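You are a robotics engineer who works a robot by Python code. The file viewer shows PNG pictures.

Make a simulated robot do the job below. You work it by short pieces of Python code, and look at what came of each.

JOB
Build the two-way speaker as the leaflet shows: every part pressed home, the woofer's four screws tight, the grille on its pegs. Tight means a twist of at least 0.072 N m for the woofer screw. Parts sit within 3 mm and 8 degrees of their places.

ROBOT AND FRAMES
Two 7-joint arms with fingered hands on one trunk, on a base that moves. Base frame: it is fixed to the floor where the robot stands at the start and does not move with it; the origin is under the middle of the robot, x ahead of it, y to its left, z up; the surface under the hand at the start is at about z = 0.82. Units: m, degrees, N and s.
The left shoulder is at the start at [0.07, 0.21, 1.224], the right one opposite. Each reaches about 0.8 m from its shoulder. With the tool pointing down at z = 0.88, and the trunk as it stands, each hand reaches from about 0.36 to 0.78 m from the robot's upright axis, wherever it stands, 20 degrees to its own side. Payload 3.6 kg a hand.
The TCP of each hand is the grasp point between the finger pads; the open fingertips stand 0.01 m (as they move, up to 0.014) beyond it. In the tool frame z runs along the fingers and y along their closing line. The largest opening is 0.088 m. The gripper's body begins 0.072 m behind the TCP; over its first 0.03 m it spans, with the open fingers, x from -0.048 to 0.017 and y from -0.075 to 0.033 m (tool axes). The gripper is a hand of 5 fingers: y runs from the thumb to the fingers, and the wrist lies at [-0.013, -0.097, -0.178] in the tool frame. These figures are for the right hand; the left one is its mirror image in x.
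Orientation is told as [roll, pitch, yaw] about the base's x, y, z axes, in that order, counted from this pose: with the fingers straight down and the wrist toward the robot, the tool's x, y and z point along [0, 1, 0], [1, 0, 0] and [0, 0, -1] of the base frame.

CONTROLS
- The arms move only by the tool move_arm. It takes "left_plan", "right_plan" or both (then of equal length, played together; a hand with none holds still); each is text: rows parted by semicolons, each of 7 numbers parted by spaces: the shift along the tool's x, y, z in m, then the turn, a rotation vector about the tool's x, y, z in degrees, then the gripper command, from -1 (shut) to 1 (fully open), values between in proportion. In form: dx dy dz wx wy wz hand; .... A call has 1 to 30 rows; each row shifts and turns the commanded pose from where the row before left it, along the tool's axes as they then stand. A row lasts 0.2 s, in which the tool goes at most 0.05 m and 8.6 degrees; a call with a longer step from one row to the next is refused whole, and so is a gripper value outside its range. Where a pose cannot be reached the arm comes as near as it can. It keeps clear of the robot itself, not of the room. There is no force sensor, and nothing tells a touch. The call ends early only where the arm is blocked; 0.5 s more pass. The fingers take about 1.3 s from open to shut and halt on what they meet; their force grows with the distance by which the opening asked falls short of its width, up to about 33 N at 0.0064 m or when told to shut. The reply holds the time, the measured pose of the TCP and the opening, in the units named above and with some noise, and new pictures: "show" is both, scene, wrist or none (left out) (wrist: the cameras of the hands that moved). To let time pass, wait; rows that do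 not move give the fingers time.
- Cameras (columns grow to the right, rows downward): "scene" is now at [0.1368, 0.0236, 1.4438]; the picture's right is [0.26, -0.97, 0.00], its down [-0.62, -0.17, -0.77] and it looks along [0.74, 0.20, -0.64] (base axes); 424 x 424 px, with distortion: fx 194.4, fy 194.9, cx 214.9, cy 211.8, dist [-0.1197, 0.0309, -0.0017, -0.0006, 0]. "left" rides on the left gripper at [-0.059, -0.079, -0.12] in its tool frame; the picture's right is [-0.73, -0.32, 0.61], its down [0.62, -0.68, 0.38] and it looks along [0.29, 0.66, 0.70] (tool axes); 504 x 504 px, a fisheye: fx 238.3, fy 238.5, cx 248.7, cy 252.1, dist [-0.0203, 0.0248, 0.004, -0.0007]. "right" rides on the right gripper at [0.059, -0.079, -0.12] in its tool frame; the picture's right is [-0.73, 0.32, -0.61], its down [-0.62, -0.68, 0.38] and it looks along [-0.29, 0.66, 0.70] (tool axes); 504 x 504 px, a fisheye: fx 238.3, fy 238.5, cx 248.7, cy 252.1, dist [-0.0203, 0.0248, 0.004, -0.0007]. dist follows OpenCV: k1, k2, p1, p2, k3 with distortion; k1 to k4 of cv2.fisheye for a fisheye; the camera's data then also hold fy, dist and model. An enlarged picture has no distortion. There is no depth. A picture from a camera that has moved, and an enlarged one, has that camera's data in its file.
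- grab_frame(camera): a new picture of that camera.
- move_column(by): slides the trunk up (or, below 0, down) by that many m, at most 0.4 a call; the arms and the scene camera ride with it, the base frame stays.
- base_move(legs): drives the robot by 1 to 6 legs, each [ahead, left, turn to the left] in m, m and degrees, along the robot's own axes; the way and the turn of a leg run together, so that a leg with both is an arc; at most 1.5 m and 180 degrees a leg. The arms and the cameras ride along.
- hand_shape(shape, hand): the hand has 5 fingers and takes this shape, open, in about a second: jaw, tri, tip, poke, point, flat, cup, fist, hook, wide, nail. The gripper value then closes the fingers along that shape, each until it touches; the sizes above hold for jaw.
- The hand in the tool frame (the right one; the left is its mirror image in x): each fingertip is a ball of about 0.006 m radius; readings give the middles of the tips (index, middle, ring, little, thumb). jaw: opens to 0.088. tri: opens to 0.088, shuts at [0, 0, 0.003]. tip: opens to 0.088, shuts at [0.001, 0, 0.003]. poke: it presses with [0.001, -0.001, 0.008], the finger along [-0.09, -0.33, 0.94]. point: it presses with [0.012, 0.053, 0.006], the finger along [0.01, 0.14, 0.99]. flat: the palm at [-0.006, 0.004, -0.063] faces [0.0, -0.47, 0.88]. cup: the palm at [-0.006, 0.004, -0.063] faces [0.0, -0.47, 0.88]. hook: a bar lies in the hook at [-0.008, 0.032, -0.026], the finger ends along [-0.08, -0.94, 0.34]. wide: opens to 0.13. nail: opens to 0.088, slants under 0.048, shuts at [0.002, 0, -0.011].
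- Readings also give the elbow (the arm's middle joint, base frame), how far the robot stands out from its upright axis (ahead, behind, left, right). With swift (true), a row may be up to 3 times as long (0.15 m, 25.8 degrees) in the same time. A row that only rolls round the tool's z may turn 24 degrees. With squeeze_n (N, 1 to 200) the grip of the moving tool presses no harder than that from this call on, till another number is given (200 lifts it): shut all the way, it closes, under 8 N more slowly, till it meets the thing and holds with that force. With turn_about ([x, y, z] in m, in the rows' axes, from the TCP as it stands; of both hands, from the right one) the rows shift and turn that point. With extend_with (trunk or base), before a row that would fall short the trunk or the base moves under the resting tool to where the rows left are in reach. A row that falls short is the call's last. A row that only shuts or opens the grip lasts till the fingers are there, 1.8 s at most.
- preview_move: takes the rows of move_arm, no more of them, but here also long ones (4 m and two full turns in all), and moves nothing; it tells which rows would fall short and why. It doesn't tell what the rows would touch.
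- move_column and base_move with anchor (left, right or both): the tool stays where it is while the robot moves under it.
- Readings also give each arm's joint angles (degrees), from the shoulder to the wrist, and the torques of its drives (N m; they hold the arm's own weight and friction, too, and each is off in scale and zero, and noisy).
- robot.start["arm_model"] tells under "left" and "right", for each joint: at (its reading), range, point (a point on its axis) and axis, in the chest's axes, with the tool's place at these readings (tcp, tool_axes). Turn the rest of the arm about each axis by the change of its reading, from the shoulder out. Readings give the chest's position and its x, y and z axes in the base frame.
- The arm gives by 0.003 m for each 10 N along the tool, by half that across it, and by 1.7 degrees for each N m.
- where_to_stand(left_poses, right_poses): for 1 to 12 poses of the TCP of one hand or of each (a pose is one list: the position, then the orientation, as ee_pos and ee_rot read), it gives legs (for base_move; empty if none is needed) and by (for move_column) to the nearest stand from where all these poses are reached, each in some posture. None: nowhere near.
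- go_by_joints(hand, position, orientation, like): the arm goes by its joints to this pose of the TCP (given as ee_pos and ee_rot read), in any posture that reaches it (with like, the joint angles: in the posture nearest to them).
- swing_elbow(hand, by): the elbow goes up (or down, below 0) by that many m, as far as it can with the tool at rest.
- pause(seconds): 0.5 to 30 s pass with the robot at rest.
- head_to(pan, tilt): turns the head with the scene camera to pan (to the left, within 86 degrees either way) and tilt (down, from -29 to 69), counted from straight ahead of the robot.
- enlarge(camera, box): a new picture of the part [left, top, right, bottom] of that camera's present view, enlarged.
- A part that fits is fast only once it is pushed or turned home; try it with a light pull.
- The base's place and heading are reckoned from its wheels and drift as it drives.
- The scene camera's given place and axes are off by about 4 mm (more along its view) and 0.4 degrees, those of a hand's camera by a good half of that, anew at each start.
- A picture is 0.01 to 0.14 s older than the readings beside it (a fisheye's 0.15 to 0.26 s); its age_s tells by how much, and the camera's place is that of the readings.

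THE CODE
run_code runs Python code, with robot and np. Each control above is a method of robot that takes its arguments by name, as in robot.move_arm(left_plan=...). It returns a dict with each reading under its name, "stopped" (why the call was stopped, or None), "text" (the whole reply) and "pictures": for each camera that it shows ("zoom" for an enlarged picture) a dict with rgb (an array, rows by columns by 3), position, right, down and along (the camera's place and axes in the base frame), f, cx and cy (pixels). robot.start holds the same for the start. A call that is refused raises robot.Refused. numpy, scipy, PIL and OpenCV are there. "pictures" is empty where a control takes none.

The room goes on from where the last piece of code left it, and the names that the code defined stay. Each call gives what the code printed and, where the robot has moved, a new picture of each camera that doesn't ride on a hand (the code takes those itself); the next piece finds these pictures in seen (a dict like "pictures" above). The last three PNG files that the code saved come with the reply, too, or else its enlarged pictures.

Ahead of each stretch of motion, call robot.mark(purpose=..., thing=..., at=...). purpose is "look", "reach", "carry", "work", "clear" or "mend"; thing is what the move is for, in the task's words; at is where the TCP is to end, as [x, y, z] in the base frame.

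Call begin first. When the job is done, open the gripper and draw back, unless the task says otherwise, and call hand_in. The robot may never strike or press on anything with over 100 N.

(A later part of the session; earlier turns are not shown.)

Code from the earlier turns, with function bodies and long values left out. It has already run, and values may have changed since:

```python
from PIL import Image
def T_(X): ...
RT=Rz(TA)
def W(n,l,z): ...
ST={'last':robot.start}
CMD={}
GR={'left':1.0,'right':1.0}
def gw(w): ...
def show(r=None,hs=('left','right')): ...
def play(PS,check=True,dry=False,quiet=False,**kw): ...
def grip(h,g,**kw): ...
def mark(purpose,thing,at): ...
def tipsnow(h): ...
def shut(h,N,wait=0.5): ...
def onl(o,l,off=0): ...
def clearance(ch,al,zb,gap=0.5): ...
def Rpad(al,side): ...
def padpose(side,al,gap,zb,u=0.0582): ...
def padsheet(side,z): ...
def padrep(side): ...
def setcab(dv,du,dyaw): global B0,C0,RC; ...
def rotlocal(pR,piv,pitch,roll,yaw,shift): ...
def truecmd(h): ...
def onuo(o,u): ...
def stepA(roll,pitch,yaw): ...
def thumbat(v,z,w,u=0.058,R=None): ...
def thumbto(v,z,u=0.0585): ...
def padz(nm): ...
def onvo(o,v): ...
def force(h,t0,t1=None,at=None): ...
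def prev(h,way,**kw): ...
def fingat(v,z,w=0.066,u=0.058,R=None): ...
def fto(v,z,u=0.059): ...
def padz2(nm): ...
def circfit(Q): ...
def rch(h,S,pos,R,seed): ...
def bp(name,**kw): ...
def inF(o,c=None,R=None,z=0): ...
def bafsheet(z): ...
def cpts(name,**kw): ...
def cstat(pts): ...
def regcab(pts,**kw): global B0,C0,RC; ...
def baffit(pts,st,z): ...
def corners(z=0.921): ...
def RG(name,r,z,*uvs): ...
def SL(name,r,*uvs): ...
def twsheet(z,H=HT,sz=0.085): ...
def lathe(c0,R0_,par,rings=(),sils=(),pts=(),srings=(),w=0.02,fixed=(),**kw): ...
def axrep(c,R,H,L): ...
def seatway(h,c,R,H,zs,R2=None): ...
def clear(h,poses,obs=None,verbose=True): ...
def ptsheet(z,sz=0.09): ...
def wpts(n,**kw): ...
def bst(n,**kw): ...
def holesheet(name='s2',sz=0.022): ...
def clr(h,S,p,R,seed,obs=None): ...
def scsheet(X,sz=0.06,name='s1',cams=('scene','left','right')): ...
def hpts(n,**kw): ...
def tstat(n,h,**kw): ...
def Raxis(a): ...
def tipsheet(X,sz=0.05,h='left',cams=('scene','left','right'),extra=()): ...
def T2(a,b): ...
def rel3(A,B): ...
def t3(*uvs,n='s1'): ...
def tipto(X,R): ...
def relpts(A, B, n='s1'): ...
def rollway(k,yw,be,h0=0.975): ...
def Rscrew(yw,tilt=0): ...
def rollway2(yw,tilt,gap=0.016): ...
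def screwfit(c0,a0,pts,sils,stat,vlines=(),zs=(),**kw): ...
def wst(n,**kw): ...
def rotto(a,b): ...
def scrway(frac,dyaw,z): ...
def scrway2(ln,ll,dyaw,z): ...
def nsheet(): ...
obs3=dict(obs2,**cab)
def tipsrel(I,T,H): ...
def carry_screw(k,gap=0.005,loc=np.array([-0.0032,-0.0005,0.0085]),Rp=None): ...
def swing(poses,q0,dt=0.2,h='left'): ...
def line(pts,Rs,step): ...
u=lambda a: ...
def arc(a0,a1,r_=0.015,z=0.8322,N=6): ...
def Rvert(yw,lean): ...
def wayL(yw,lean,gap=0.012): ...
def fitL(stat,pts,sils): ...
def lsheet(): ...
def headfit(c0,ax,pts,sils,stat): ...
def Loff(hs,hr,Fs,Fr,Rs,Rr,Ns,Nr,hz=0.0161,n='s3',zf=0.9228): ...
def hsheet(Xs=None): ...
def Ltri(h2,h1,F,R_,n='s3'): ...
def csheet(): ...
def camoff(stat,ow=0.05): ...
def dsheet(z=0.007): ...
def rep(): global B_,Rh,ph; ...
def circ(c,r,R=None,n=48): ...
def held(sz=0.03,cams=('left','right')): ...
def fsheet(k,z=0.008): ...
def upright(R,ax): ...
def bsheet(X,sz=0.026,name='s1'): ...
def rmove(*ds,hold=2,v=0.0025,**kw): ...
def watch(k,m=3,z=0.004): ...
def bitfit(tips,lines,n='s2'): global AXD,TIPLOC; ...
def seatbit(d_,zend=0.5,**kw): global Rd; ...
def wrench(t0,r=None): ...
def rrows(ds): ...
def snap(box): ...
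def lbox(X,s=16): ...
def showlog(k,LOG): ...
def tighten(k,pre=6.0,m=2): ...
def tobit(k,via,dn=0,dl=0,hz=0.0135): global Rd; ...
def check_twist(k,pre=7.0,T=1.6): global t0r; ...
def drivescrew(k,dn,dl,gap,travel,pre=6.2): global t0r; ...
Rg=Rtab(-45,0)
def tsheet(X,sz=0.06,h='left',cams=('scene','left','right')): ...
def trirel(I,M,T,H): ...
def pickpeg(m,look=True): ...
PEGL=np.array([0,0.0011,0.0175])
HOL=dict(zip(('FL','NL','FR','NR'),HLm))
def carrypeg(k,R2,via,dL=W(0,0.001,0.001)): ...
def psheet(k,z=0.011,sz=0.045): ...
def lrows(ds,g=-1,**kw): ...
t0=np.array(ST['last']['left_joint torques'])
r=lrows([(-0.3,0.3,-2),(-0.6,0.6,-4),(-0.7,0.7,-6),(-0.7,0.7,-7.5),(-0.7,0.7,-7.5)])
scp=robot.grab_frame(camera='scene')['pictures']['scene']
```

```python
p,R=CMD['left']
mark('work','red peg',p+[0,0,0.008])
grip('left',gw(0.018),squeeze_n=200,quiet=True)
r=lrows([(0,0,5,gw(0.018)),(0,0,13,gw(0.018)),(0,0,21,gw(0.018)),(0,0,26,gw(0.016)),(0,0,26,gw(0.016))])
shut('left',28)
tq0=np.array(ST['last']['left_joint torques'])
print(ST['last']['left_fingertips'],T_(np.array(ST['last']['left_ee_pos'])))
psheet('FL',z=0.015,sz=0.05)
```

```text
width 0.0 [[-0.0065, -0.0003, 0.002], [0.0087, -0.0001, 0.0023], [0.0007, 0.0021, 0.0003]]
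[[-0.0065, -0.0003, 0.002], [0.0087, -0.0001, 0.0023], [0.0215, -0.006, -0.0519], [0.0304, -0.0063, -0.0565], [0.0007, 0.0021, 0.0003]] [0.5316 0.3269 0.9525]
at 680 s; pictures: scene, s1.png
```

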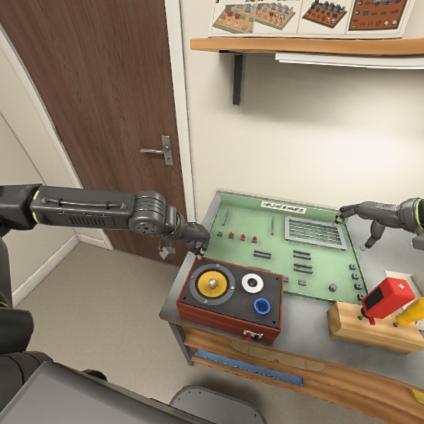

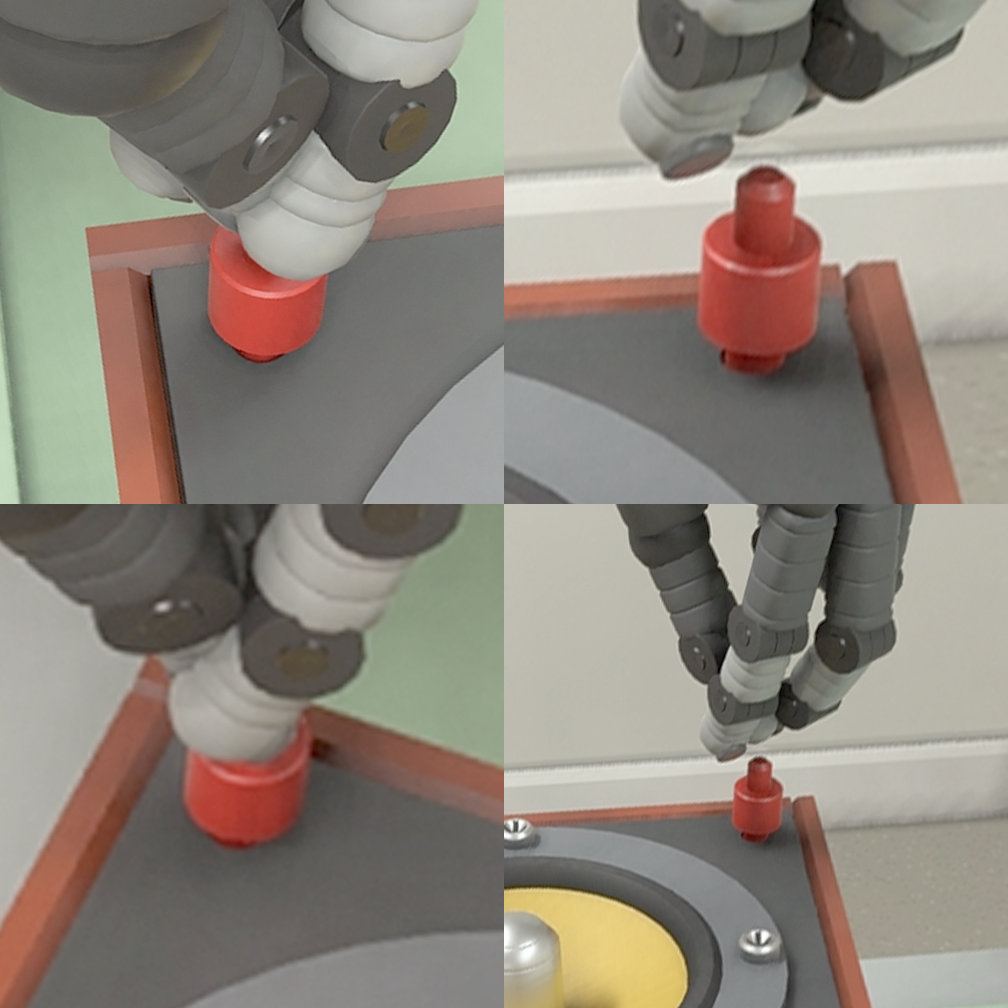

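```python
tsheet(HOL['FL']+[0,0,0.02],0.05)
print(T_(tipsnow('left')[0]),T_(tipsnow('left')[1]),T_(tipsnow('left')[4]))
```

```text
[0.5276 0.3235 0.9501] [0.5385 0.334  0.9498] [0.5344 0.3268 0.9518]
at 680 s; pictures: s1.png
```

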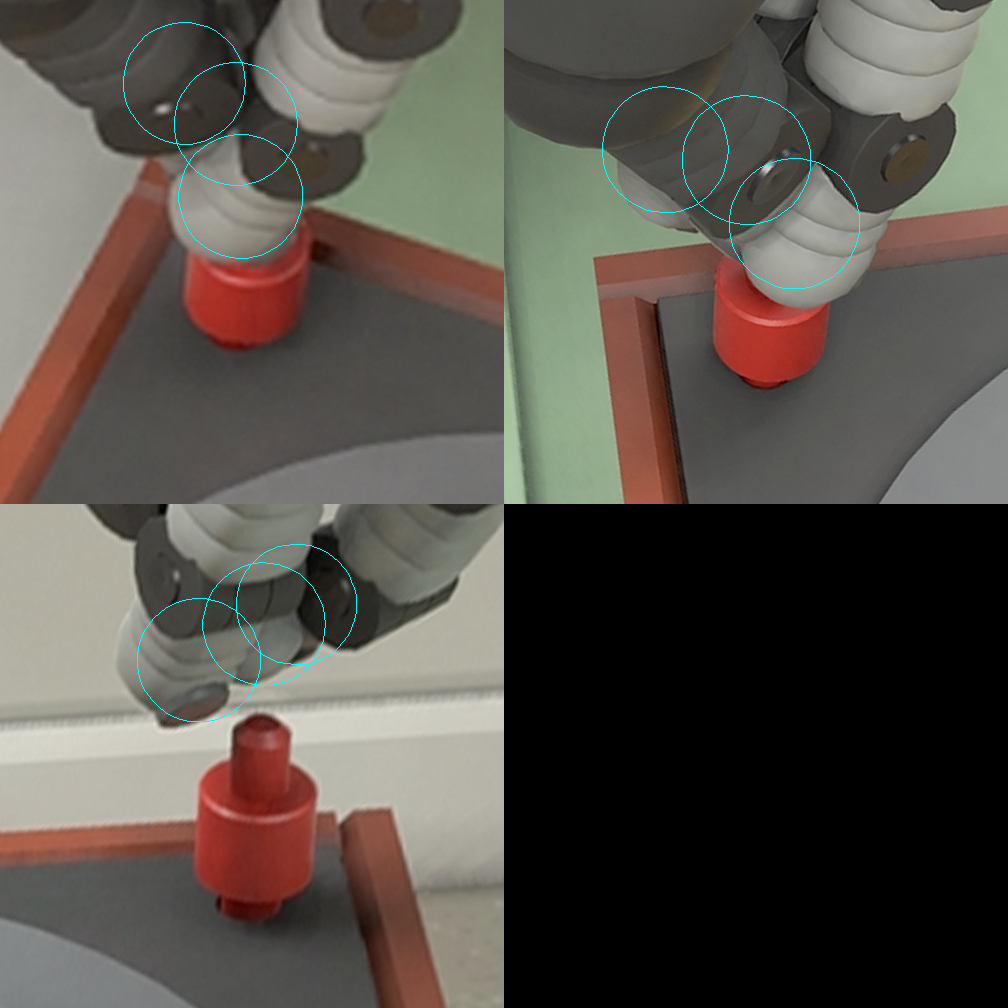

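```python
d=relpts([(233,205),(806,245),(178,662)],[(246,280),(771,318),(257,830)])
R=CMD['left'][1]; ft=np.array(ST['last']['left_fingertips'])
ctr=np.array([0.001,0.0007,0.002])
m=d+R@(ctr-ft[0]); print((m@RT*1000).round(1))
```

```text
rel (n,l,z) mm [-7.33 -1.8  21.49] res 0.5 ref [0.5328 0.325  0.9289]
[-1.3  2.8 21.5]
at 680 s; pictures: none, as the robot has not moved
```

```python
mark('work','red peg',CMD['left'][0]+W(0.0018,-0.0026,-0.009))
r=lrows([(1.2,-1.8,-1),(1.8,-2.6,-3),(1.8,-2.6,-6),(1.8,-2.6,-9),(1.8,-2.6,-12),(1.8,-2.6,-15),(1.8,-2.6,-17),(1.8,-2.6,-17)],squeeze_n=28)
print(force('left',tq0),T_(np.array(r['left_ee_pos'])),T_(CMD['left'][0]),r['left_fingertips'])
psheet('FL',z=0.012,sz=0.05)
```

```text
(array([  5.2,  -7.1, -26.9]), array([-0.1 , -0.28,  0.11,  0.12, -0.07, -0.06,  0.09])) [0.5303 0.3272 0.9466] [0.5334 0.3257 0.9355] [[-0.0065, -0.0003, 0.002], [0.0078, -0.0019, 0.0023], [0.0209, -0.0018, -0.0551], [0.0306, -0.0047, -0.0602], [-0.0014, 0.0058, -0.002]]
at 682 s; pictures: scene, s1.png
```

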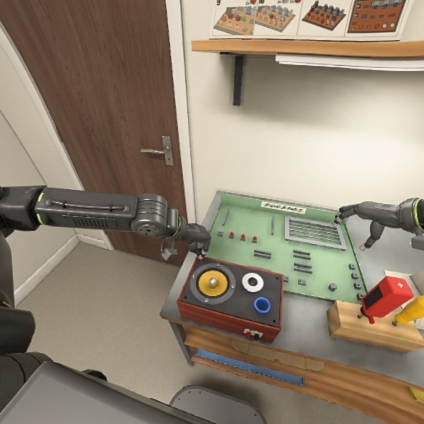

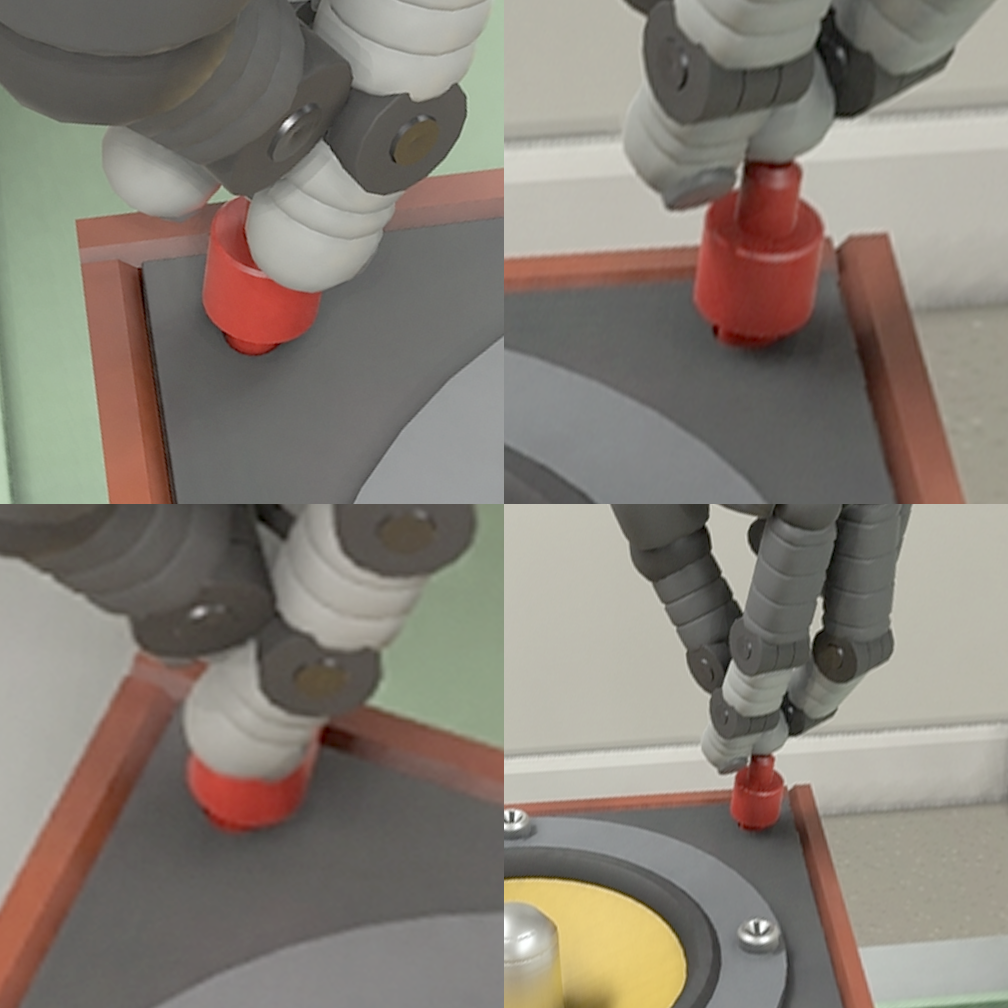

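```python
r=lrows([(-1.5,1.0,0),(-3,2.0,0),(-4.2,2.8,0),(-4.2,2.8,0),(-4.2,2.8,0)])
print(force('left',tq0),T_(np.array(r['left_ee_pos'])),T_(CMD['left'][0]),r['left_fingertips'])
psheet('FL',z=0.012,sz=0.05)
```

```text
(array([-0.3,  2.7, -5.4]), array([ 0.18,  0.7 , -0.32,  0.39, -0.13,  0.04,  0.06])) [0.5304 0.326  0.9397] [0.5292 0.3285 0.9355] [[-0.006, -0.0015, 0.0008], [0.0095, -0.0079, -0.0029], [0.0209, -0.0018, -0.0551], [0.0306, -0.0047, -0.0602], [0.0004, 0.0091, -0.0036]]
at 683 s; pictures: scene, s1.png
```

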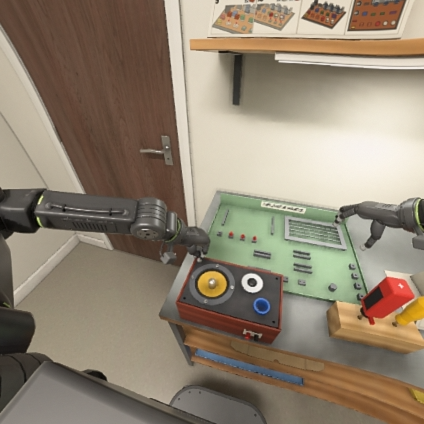

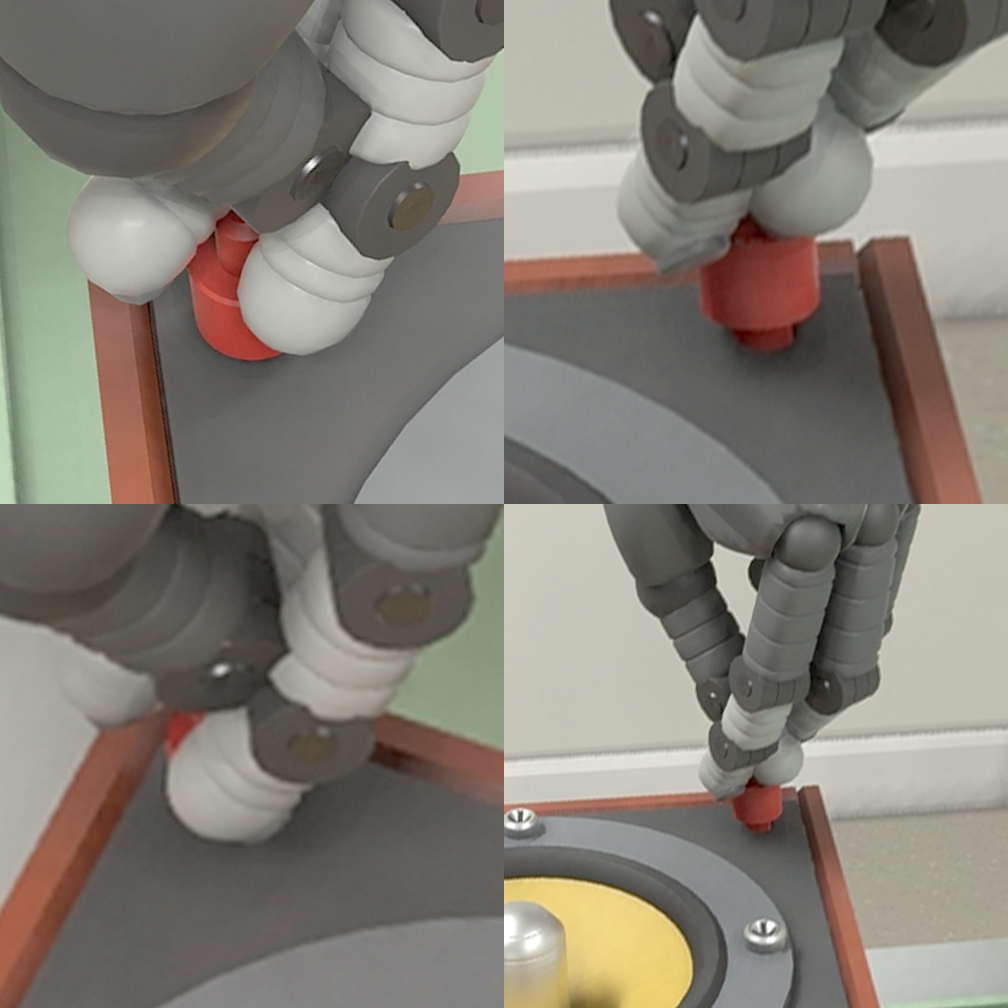

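```python
import os,glob
fs=sorted(glob.glob('*'),key=os.path.getmtime); print(len(fs)); print([x for x in fs if not x.startswith(('scene','zoom','left','right'))][:200])
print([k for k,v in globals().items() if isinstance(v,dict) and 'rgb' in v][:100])
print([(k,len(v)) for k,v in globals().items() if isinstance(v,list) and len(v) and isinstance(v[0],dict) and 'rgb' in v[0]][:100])
```

```text
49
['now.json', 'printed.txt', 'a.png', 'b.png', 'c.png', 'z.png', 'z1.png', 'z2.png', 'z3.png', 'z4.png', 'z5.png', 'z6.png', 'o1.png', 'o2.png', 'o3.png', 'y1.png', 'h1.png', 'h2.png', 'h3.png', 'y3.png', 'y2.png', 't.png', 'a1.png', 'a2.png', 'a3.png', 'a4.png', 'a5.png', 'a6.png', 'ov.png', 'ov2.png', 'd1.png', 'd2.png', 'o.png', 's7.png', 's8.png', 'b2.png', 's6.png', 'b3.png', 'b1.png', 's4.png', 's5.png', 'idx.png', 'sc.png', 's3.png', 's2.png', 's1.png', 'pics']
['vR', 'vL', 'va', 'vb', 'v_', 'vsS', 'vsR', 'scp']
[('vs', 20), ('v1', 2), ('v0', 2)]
at 683 s; pictures: none, as the robot has not moved
```

```python
names=[x for x in fs if x.endswith('.png')]
from PIL import ImageDraw
im=Image.new('RGB',(8*200,6*200))
for i,nm in enumerate(names[:48]):
    t_=Image.open(nm).convert('RGB'); t_.thumbnail((200,200)); im.paste(t_,((i%8)*200,(i//8)*200)); ImageDraw.Draw(im).text(((i%8)*200+3,(i//8)*200+3),nm,fill=(255,255,0))
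im.save('idx2.png'); print(len(os.listdir('pics')),sorted(os.listdir('pics'))[:20])
```

```text
6248 ['000_left.json', '000_left.png', '000_right.json', '000_right.png', '000_scene.json', '000_scene.png', '001_scene.json', '001_scene.png', '002_zoom.json', '002_zoom.png', '003_zoom.json', '003_zoom.png', '004_zoom.json', '004_zoom.png', '005_left.json', '005_left.png', '006_right.json', '006_right.png', '007_zoom.json', '007_zoom.png']
at 683 s; pictures: idx2.png
```

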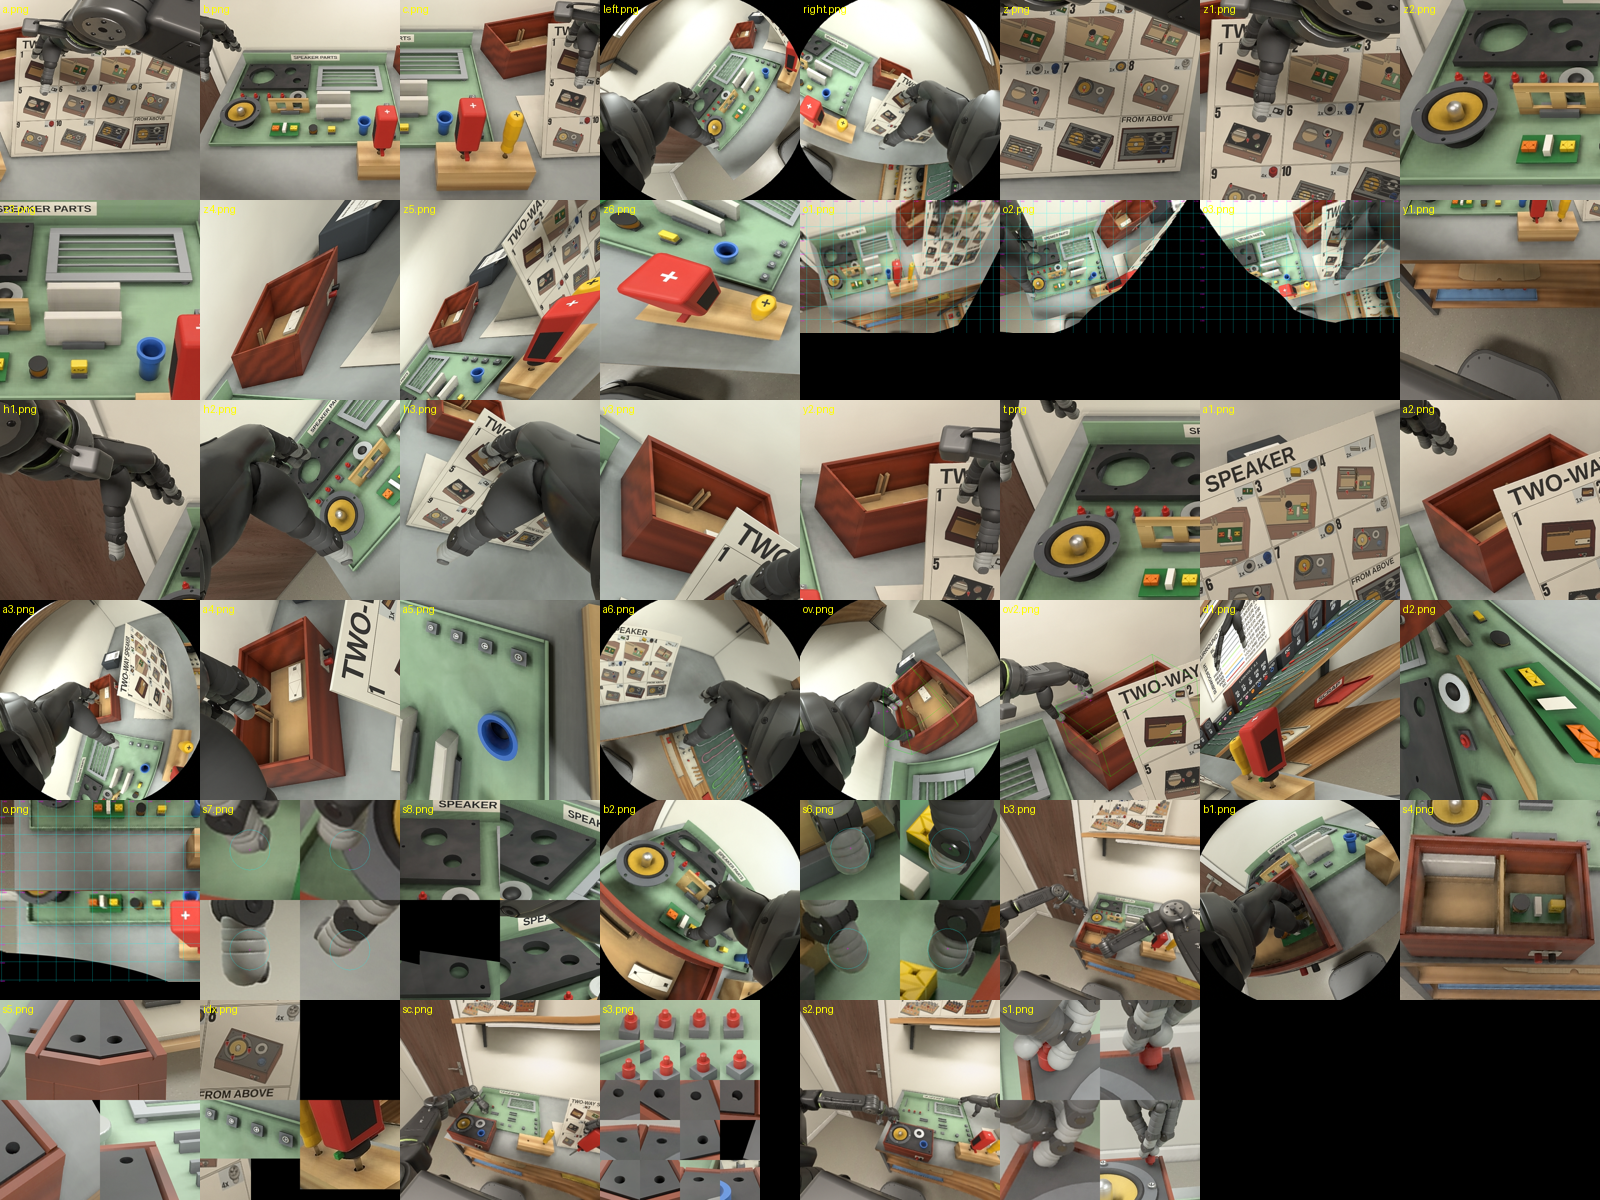

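View /workdir/runs/start0/s3.png

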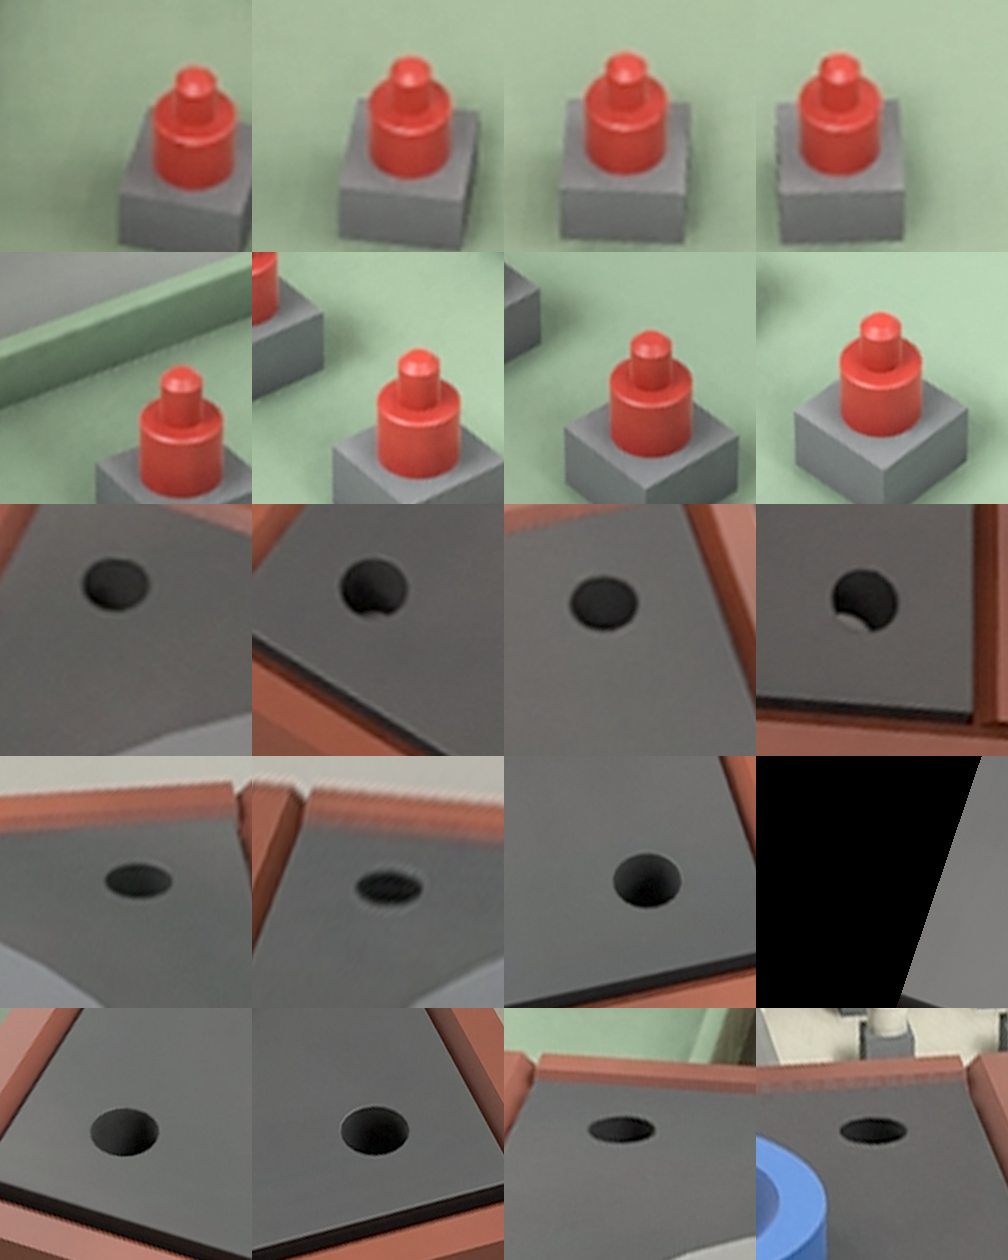

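View /workdir/runs/start0/z.png

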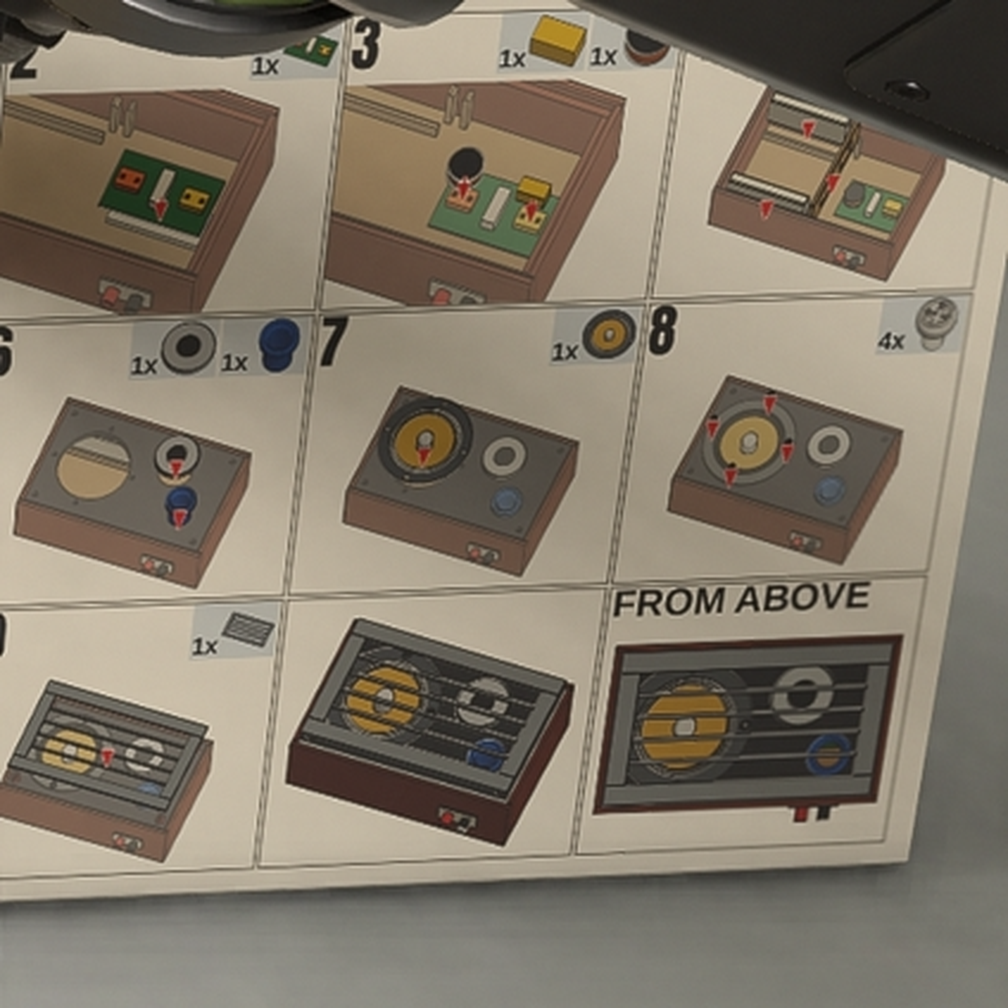

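View /workdir/runs/start0/s4.png

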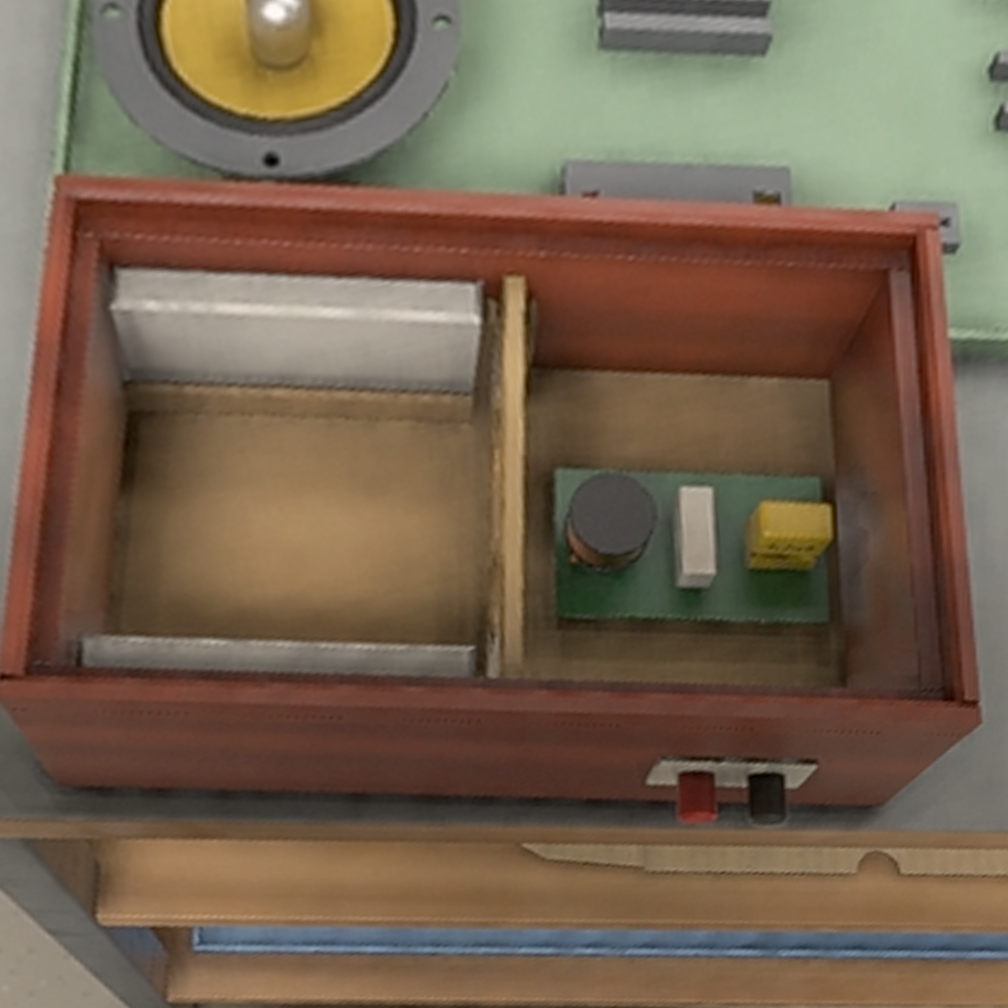

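View /workdir/runs/start0/z2.png

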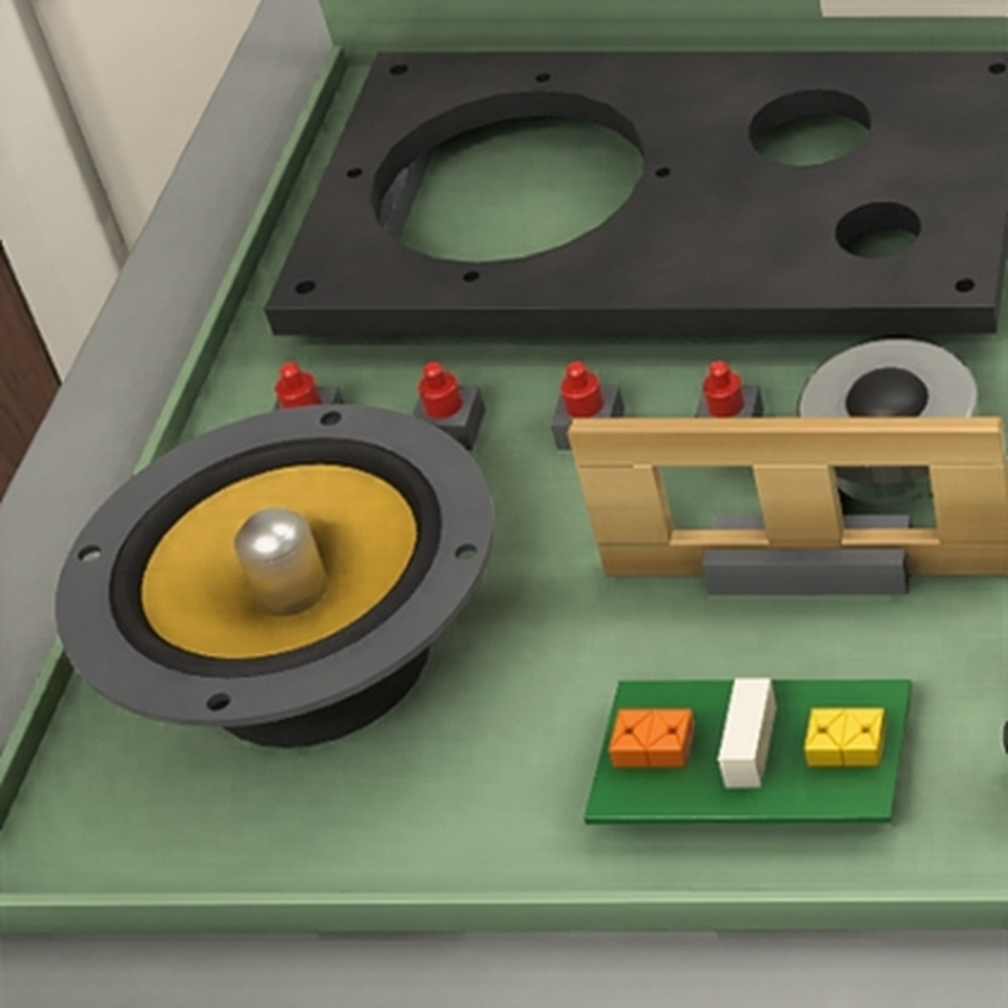

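```python
Pt=W(0.5314,0.3276,0.950)
mark('mend','red peg',Pt)
r=lrows([(0.3,-0.3,4),(0.8,-0.6,9),(1.6,-0.9,14),(2.2,-0.9,16),(2.2,-0.9,16,gw(0.012)),(2.2,-0.9,16,gw(0.012)),(2.2,-0.9,16,gw(0.012))])
r=robot.pause(seconds=0.5); ST['last']=r
print(T_(np.array(r['left_ee_pos'])),T_(CMD['left'][0]),r['left_fingertips'])
tsheet(HOL['FL']+[0,0,0.018],0.06)
```

```text
[0.5311 0.3295 0.9524] [0.5314 0.3276 0.9515] [[-0.0074, 0.0106, 0.0034], [0.0065, 0.0115, 0.0038], [0.0215, -0.0068, -0.047], [0.0301, -0.007, -0.0523], [0.0002, -0.0126, 0.003]]
at 690 s; pictures: scene, s1.png
```

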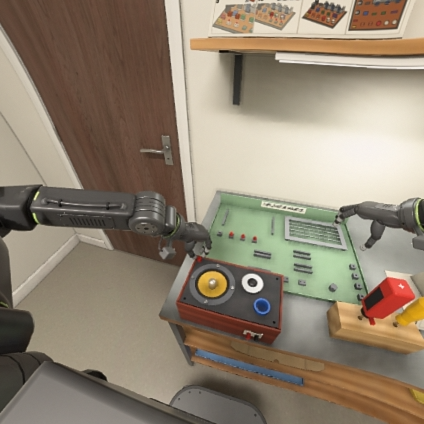

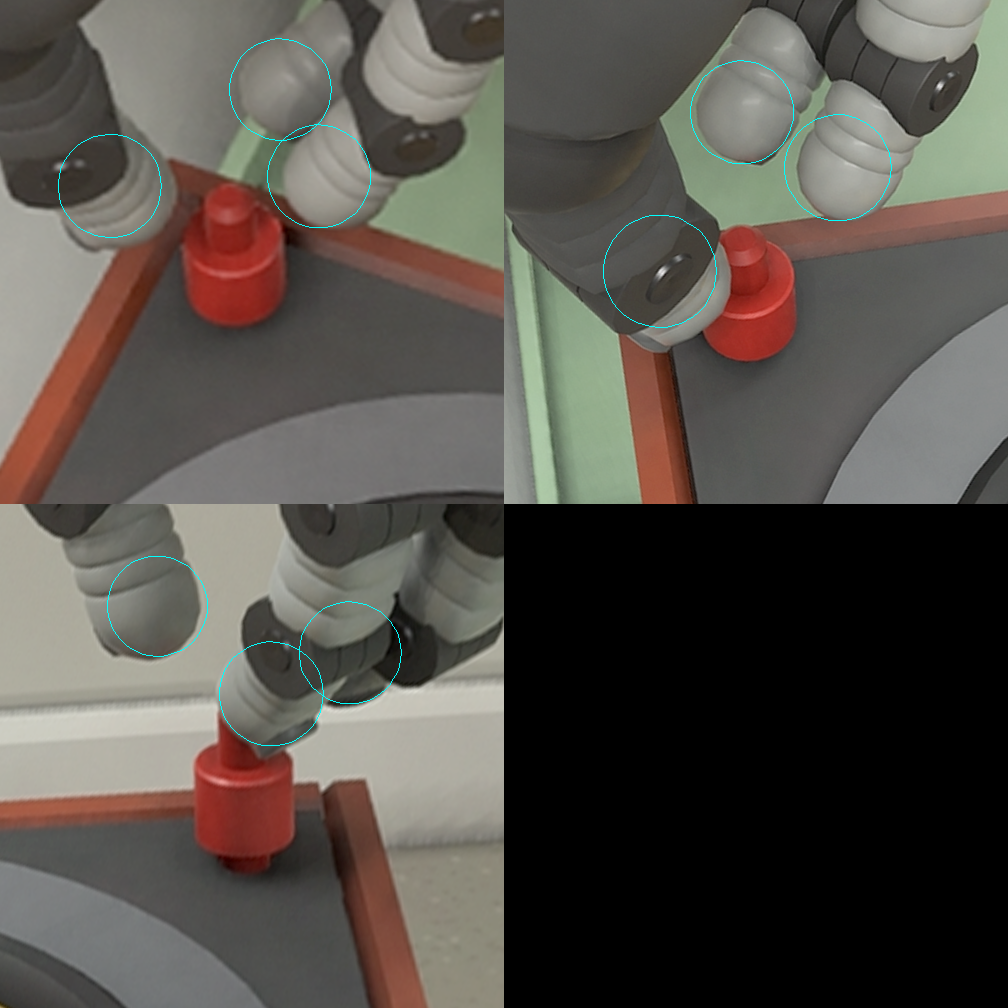

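```python
H=[(233,248),(748,281),(244,762)]
m=trirel([(334,178),(846,168),(270,692)],[(283,92),(746,116),(347,651)],[(126,196),(680,283),(148,606)],H)
```

```text
rel (n,l,z) mm [  2.05 -11.7   16.48] res 0.3 ref [0.5319 0.327  0.9334]
rel (n,l,z) mm [12.24 -1.65 15.73] res 0.3 ref [0.5319 0.327  0.9334]
rel (n,l,z) mm [-10.26   9.18  17.12] res 0.3 ref [0.5319 0.327  0.9334]
mid rel shoulder: bench [-1.56  1.25 16.61] tool [ -0.22  -1.99 -16.61]
at 690 s; pictures: none, as the robot has not moved
```

```python
mark('work','red peg',CMD['left'][0]+W(-0.0006,0.0008,-0.014))
r=lrows([(-0.4,0.5,-5,gw(0.012)),(-0.6,0.8,-9.8,gw(0.012)),(-0.6,0.8,-9.8,gw(0.012))])
shut('left',8); tq0=np.array(ST['last']['left_joint torques'])
r=lrows([(0,0,-2.5),(0,0,-5),(0,0,-7.5),(0,0,-9),(0,0,-9)])
print(force('left',tq0),T_(np.array(r['left_ee_pos'])),T_(CMD['left'][0]),r['left_fingertips'])
psheet('FL',z=0.012,sz=0.05)
```

```text
width 0.0005 [[-0.0067, 0.0053, 0.0031], [0.0082, 0.0092, 0.0042], [0.0005, -0.004, 0.0019]]
(array([-1.1, -0.4, -9.7]), array([-0.09, -0.32,  0.13,  0.02, -0.01, -0.03, -0.  ])) [0.5325 0.3273 0.9385] [0.5308 0.3284 0.9327] [[-0.0079, 0.0049, 0.0024], [0.0067, 0.0091, 0.0036], [0.0216, -0.0027, -0.0551], [0.0309, -0.0036, -0.0603], [-0.0004, -0.003, 0.0011]]
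at 694 s; pictures: scene, s1.png
```

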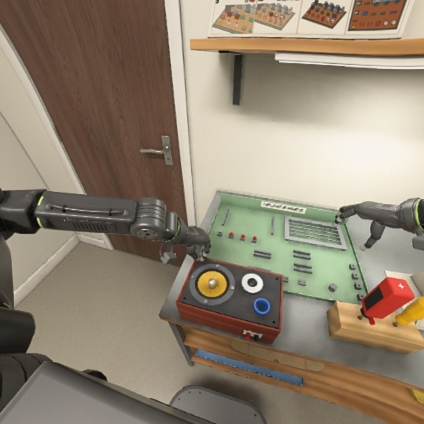

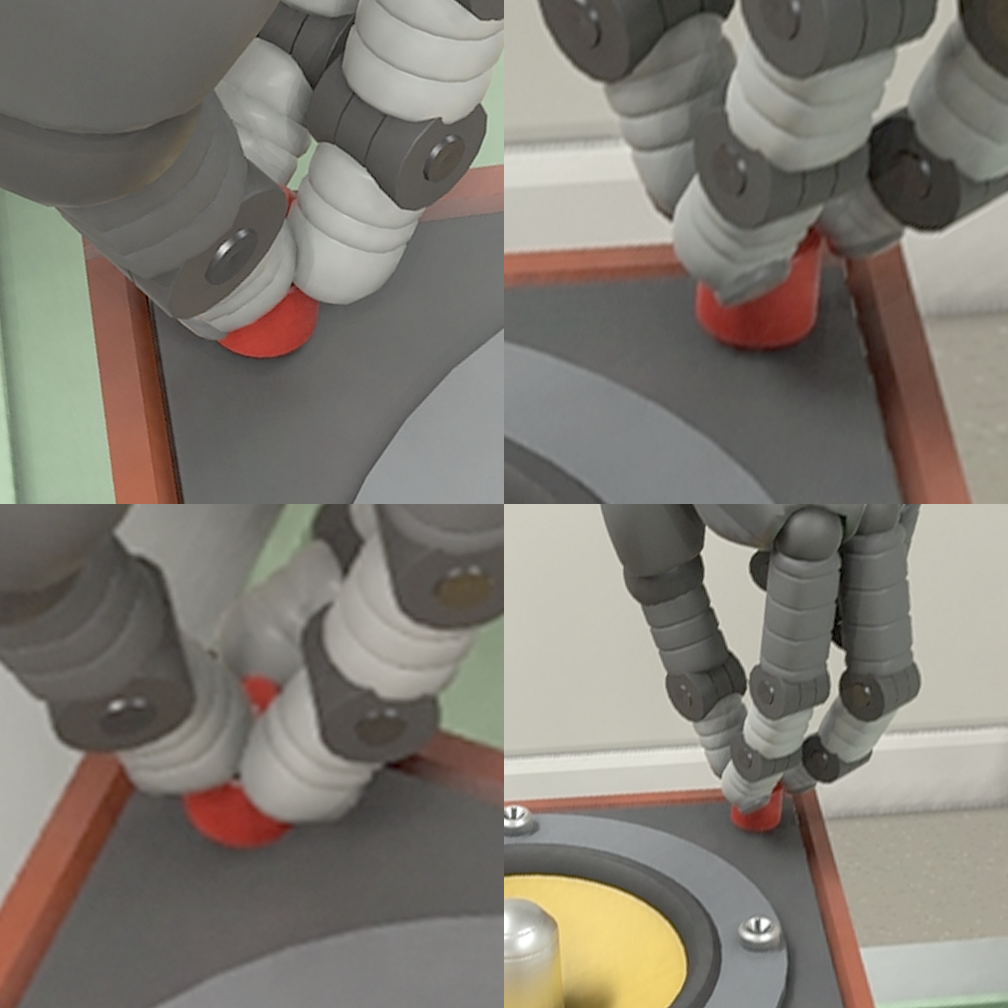

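```python
r=lrows([(0,0,-2),(0,0,-4),(0,0,-5),(0,0,-5),(0,0,-5)])
print(force('left',tq0),T_(np.array(r['left_ee_pos'])),T_(CMD['left'][0]),r['left_fingertips'])
psheet('FL',z=0.012,sz=0.05)
```

```text
(array([ -0.3,  -1.3, -19.6]), array([ 0.36, -0.39, -0.09, -0.13,  0.05, -0.  , -0.04])) [0.5318 0.3271 0.9366] [0.5308 0.3284 0.9277] [[-0.0079, 0.0049, 0.0024], [0.0066, 0.0089, 0.0027], [0.0216, -0.0027, -0.0551], [0.0309, -0.0036, -0.0603], [-0.0005, -0.0038, 0.0018]]
at 695 s; pictures: scene, s1.png
```

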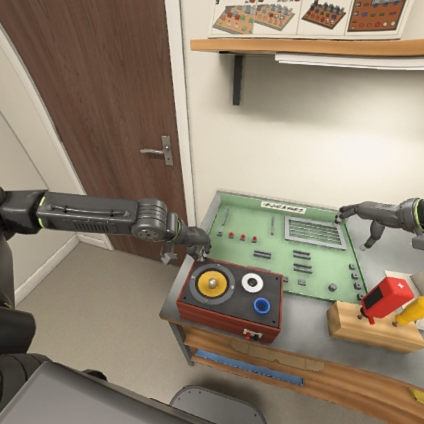

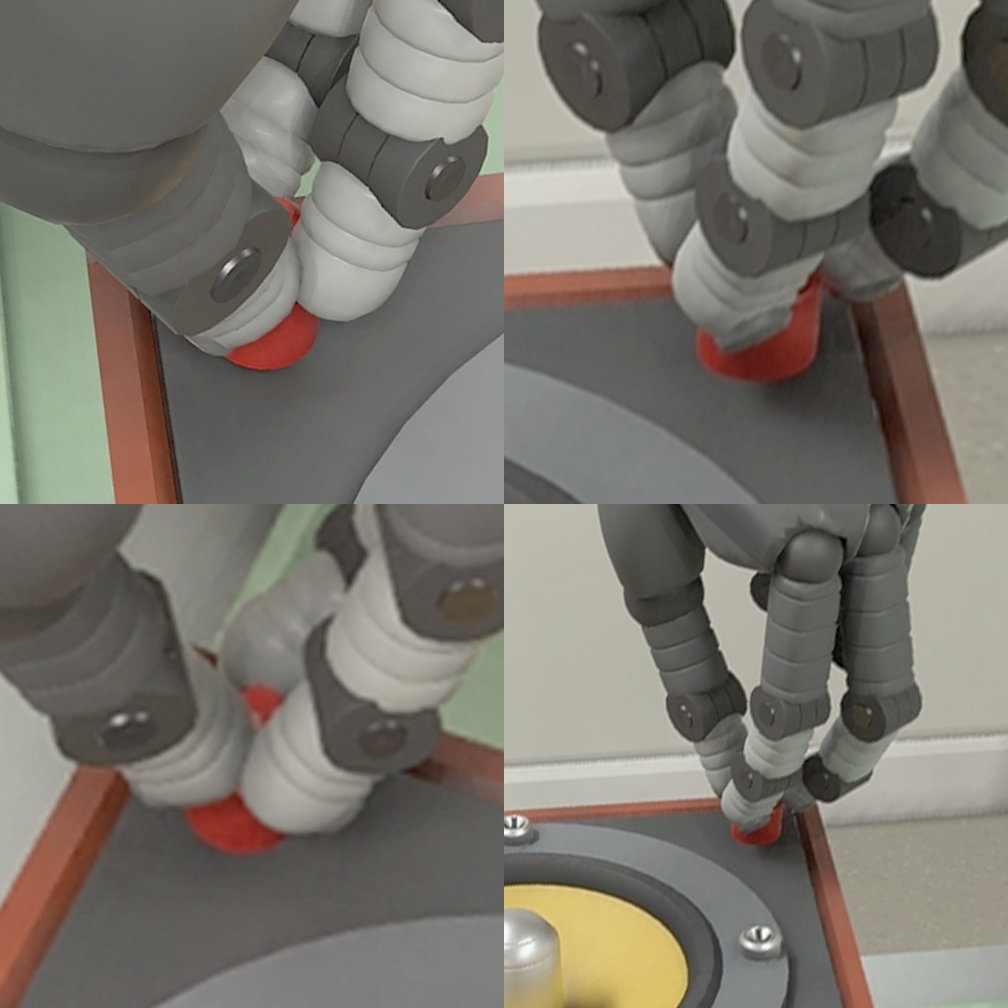

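```python
r=lrows([(0.3,-0.3,5),(0.6,-0.6,10),(0.6,-0.6,12.5),(0.6,-0.6,12.5),(0.6,-0.6,12.5)])
print(force('left',tq0),T_(np.array(r['left_ee_pos'])),T_(CMD['left'][0]),r['left_fingertips'])
psheet('FL',z=0.012,sz=0.05)
```

```text
(array([ 1.3, -1. ,  2.1]), array([ 0.15, -0.18, -0.04, -0.03,  0.03,  0.01, -0.06])) [0.5323 0.3297 0.9402] [0.5314 0.3278 0.9402] [[-0.0071, 0.0038, 0.0015], [0.0069, 0.0061, 0.0023], [0.0216, -0.0027, -0.0551], [0.031, -0.0036, -0.059], [0.0, -0.0043, 0.0016]]
at 696 s; pictures: scene, s1.png
```

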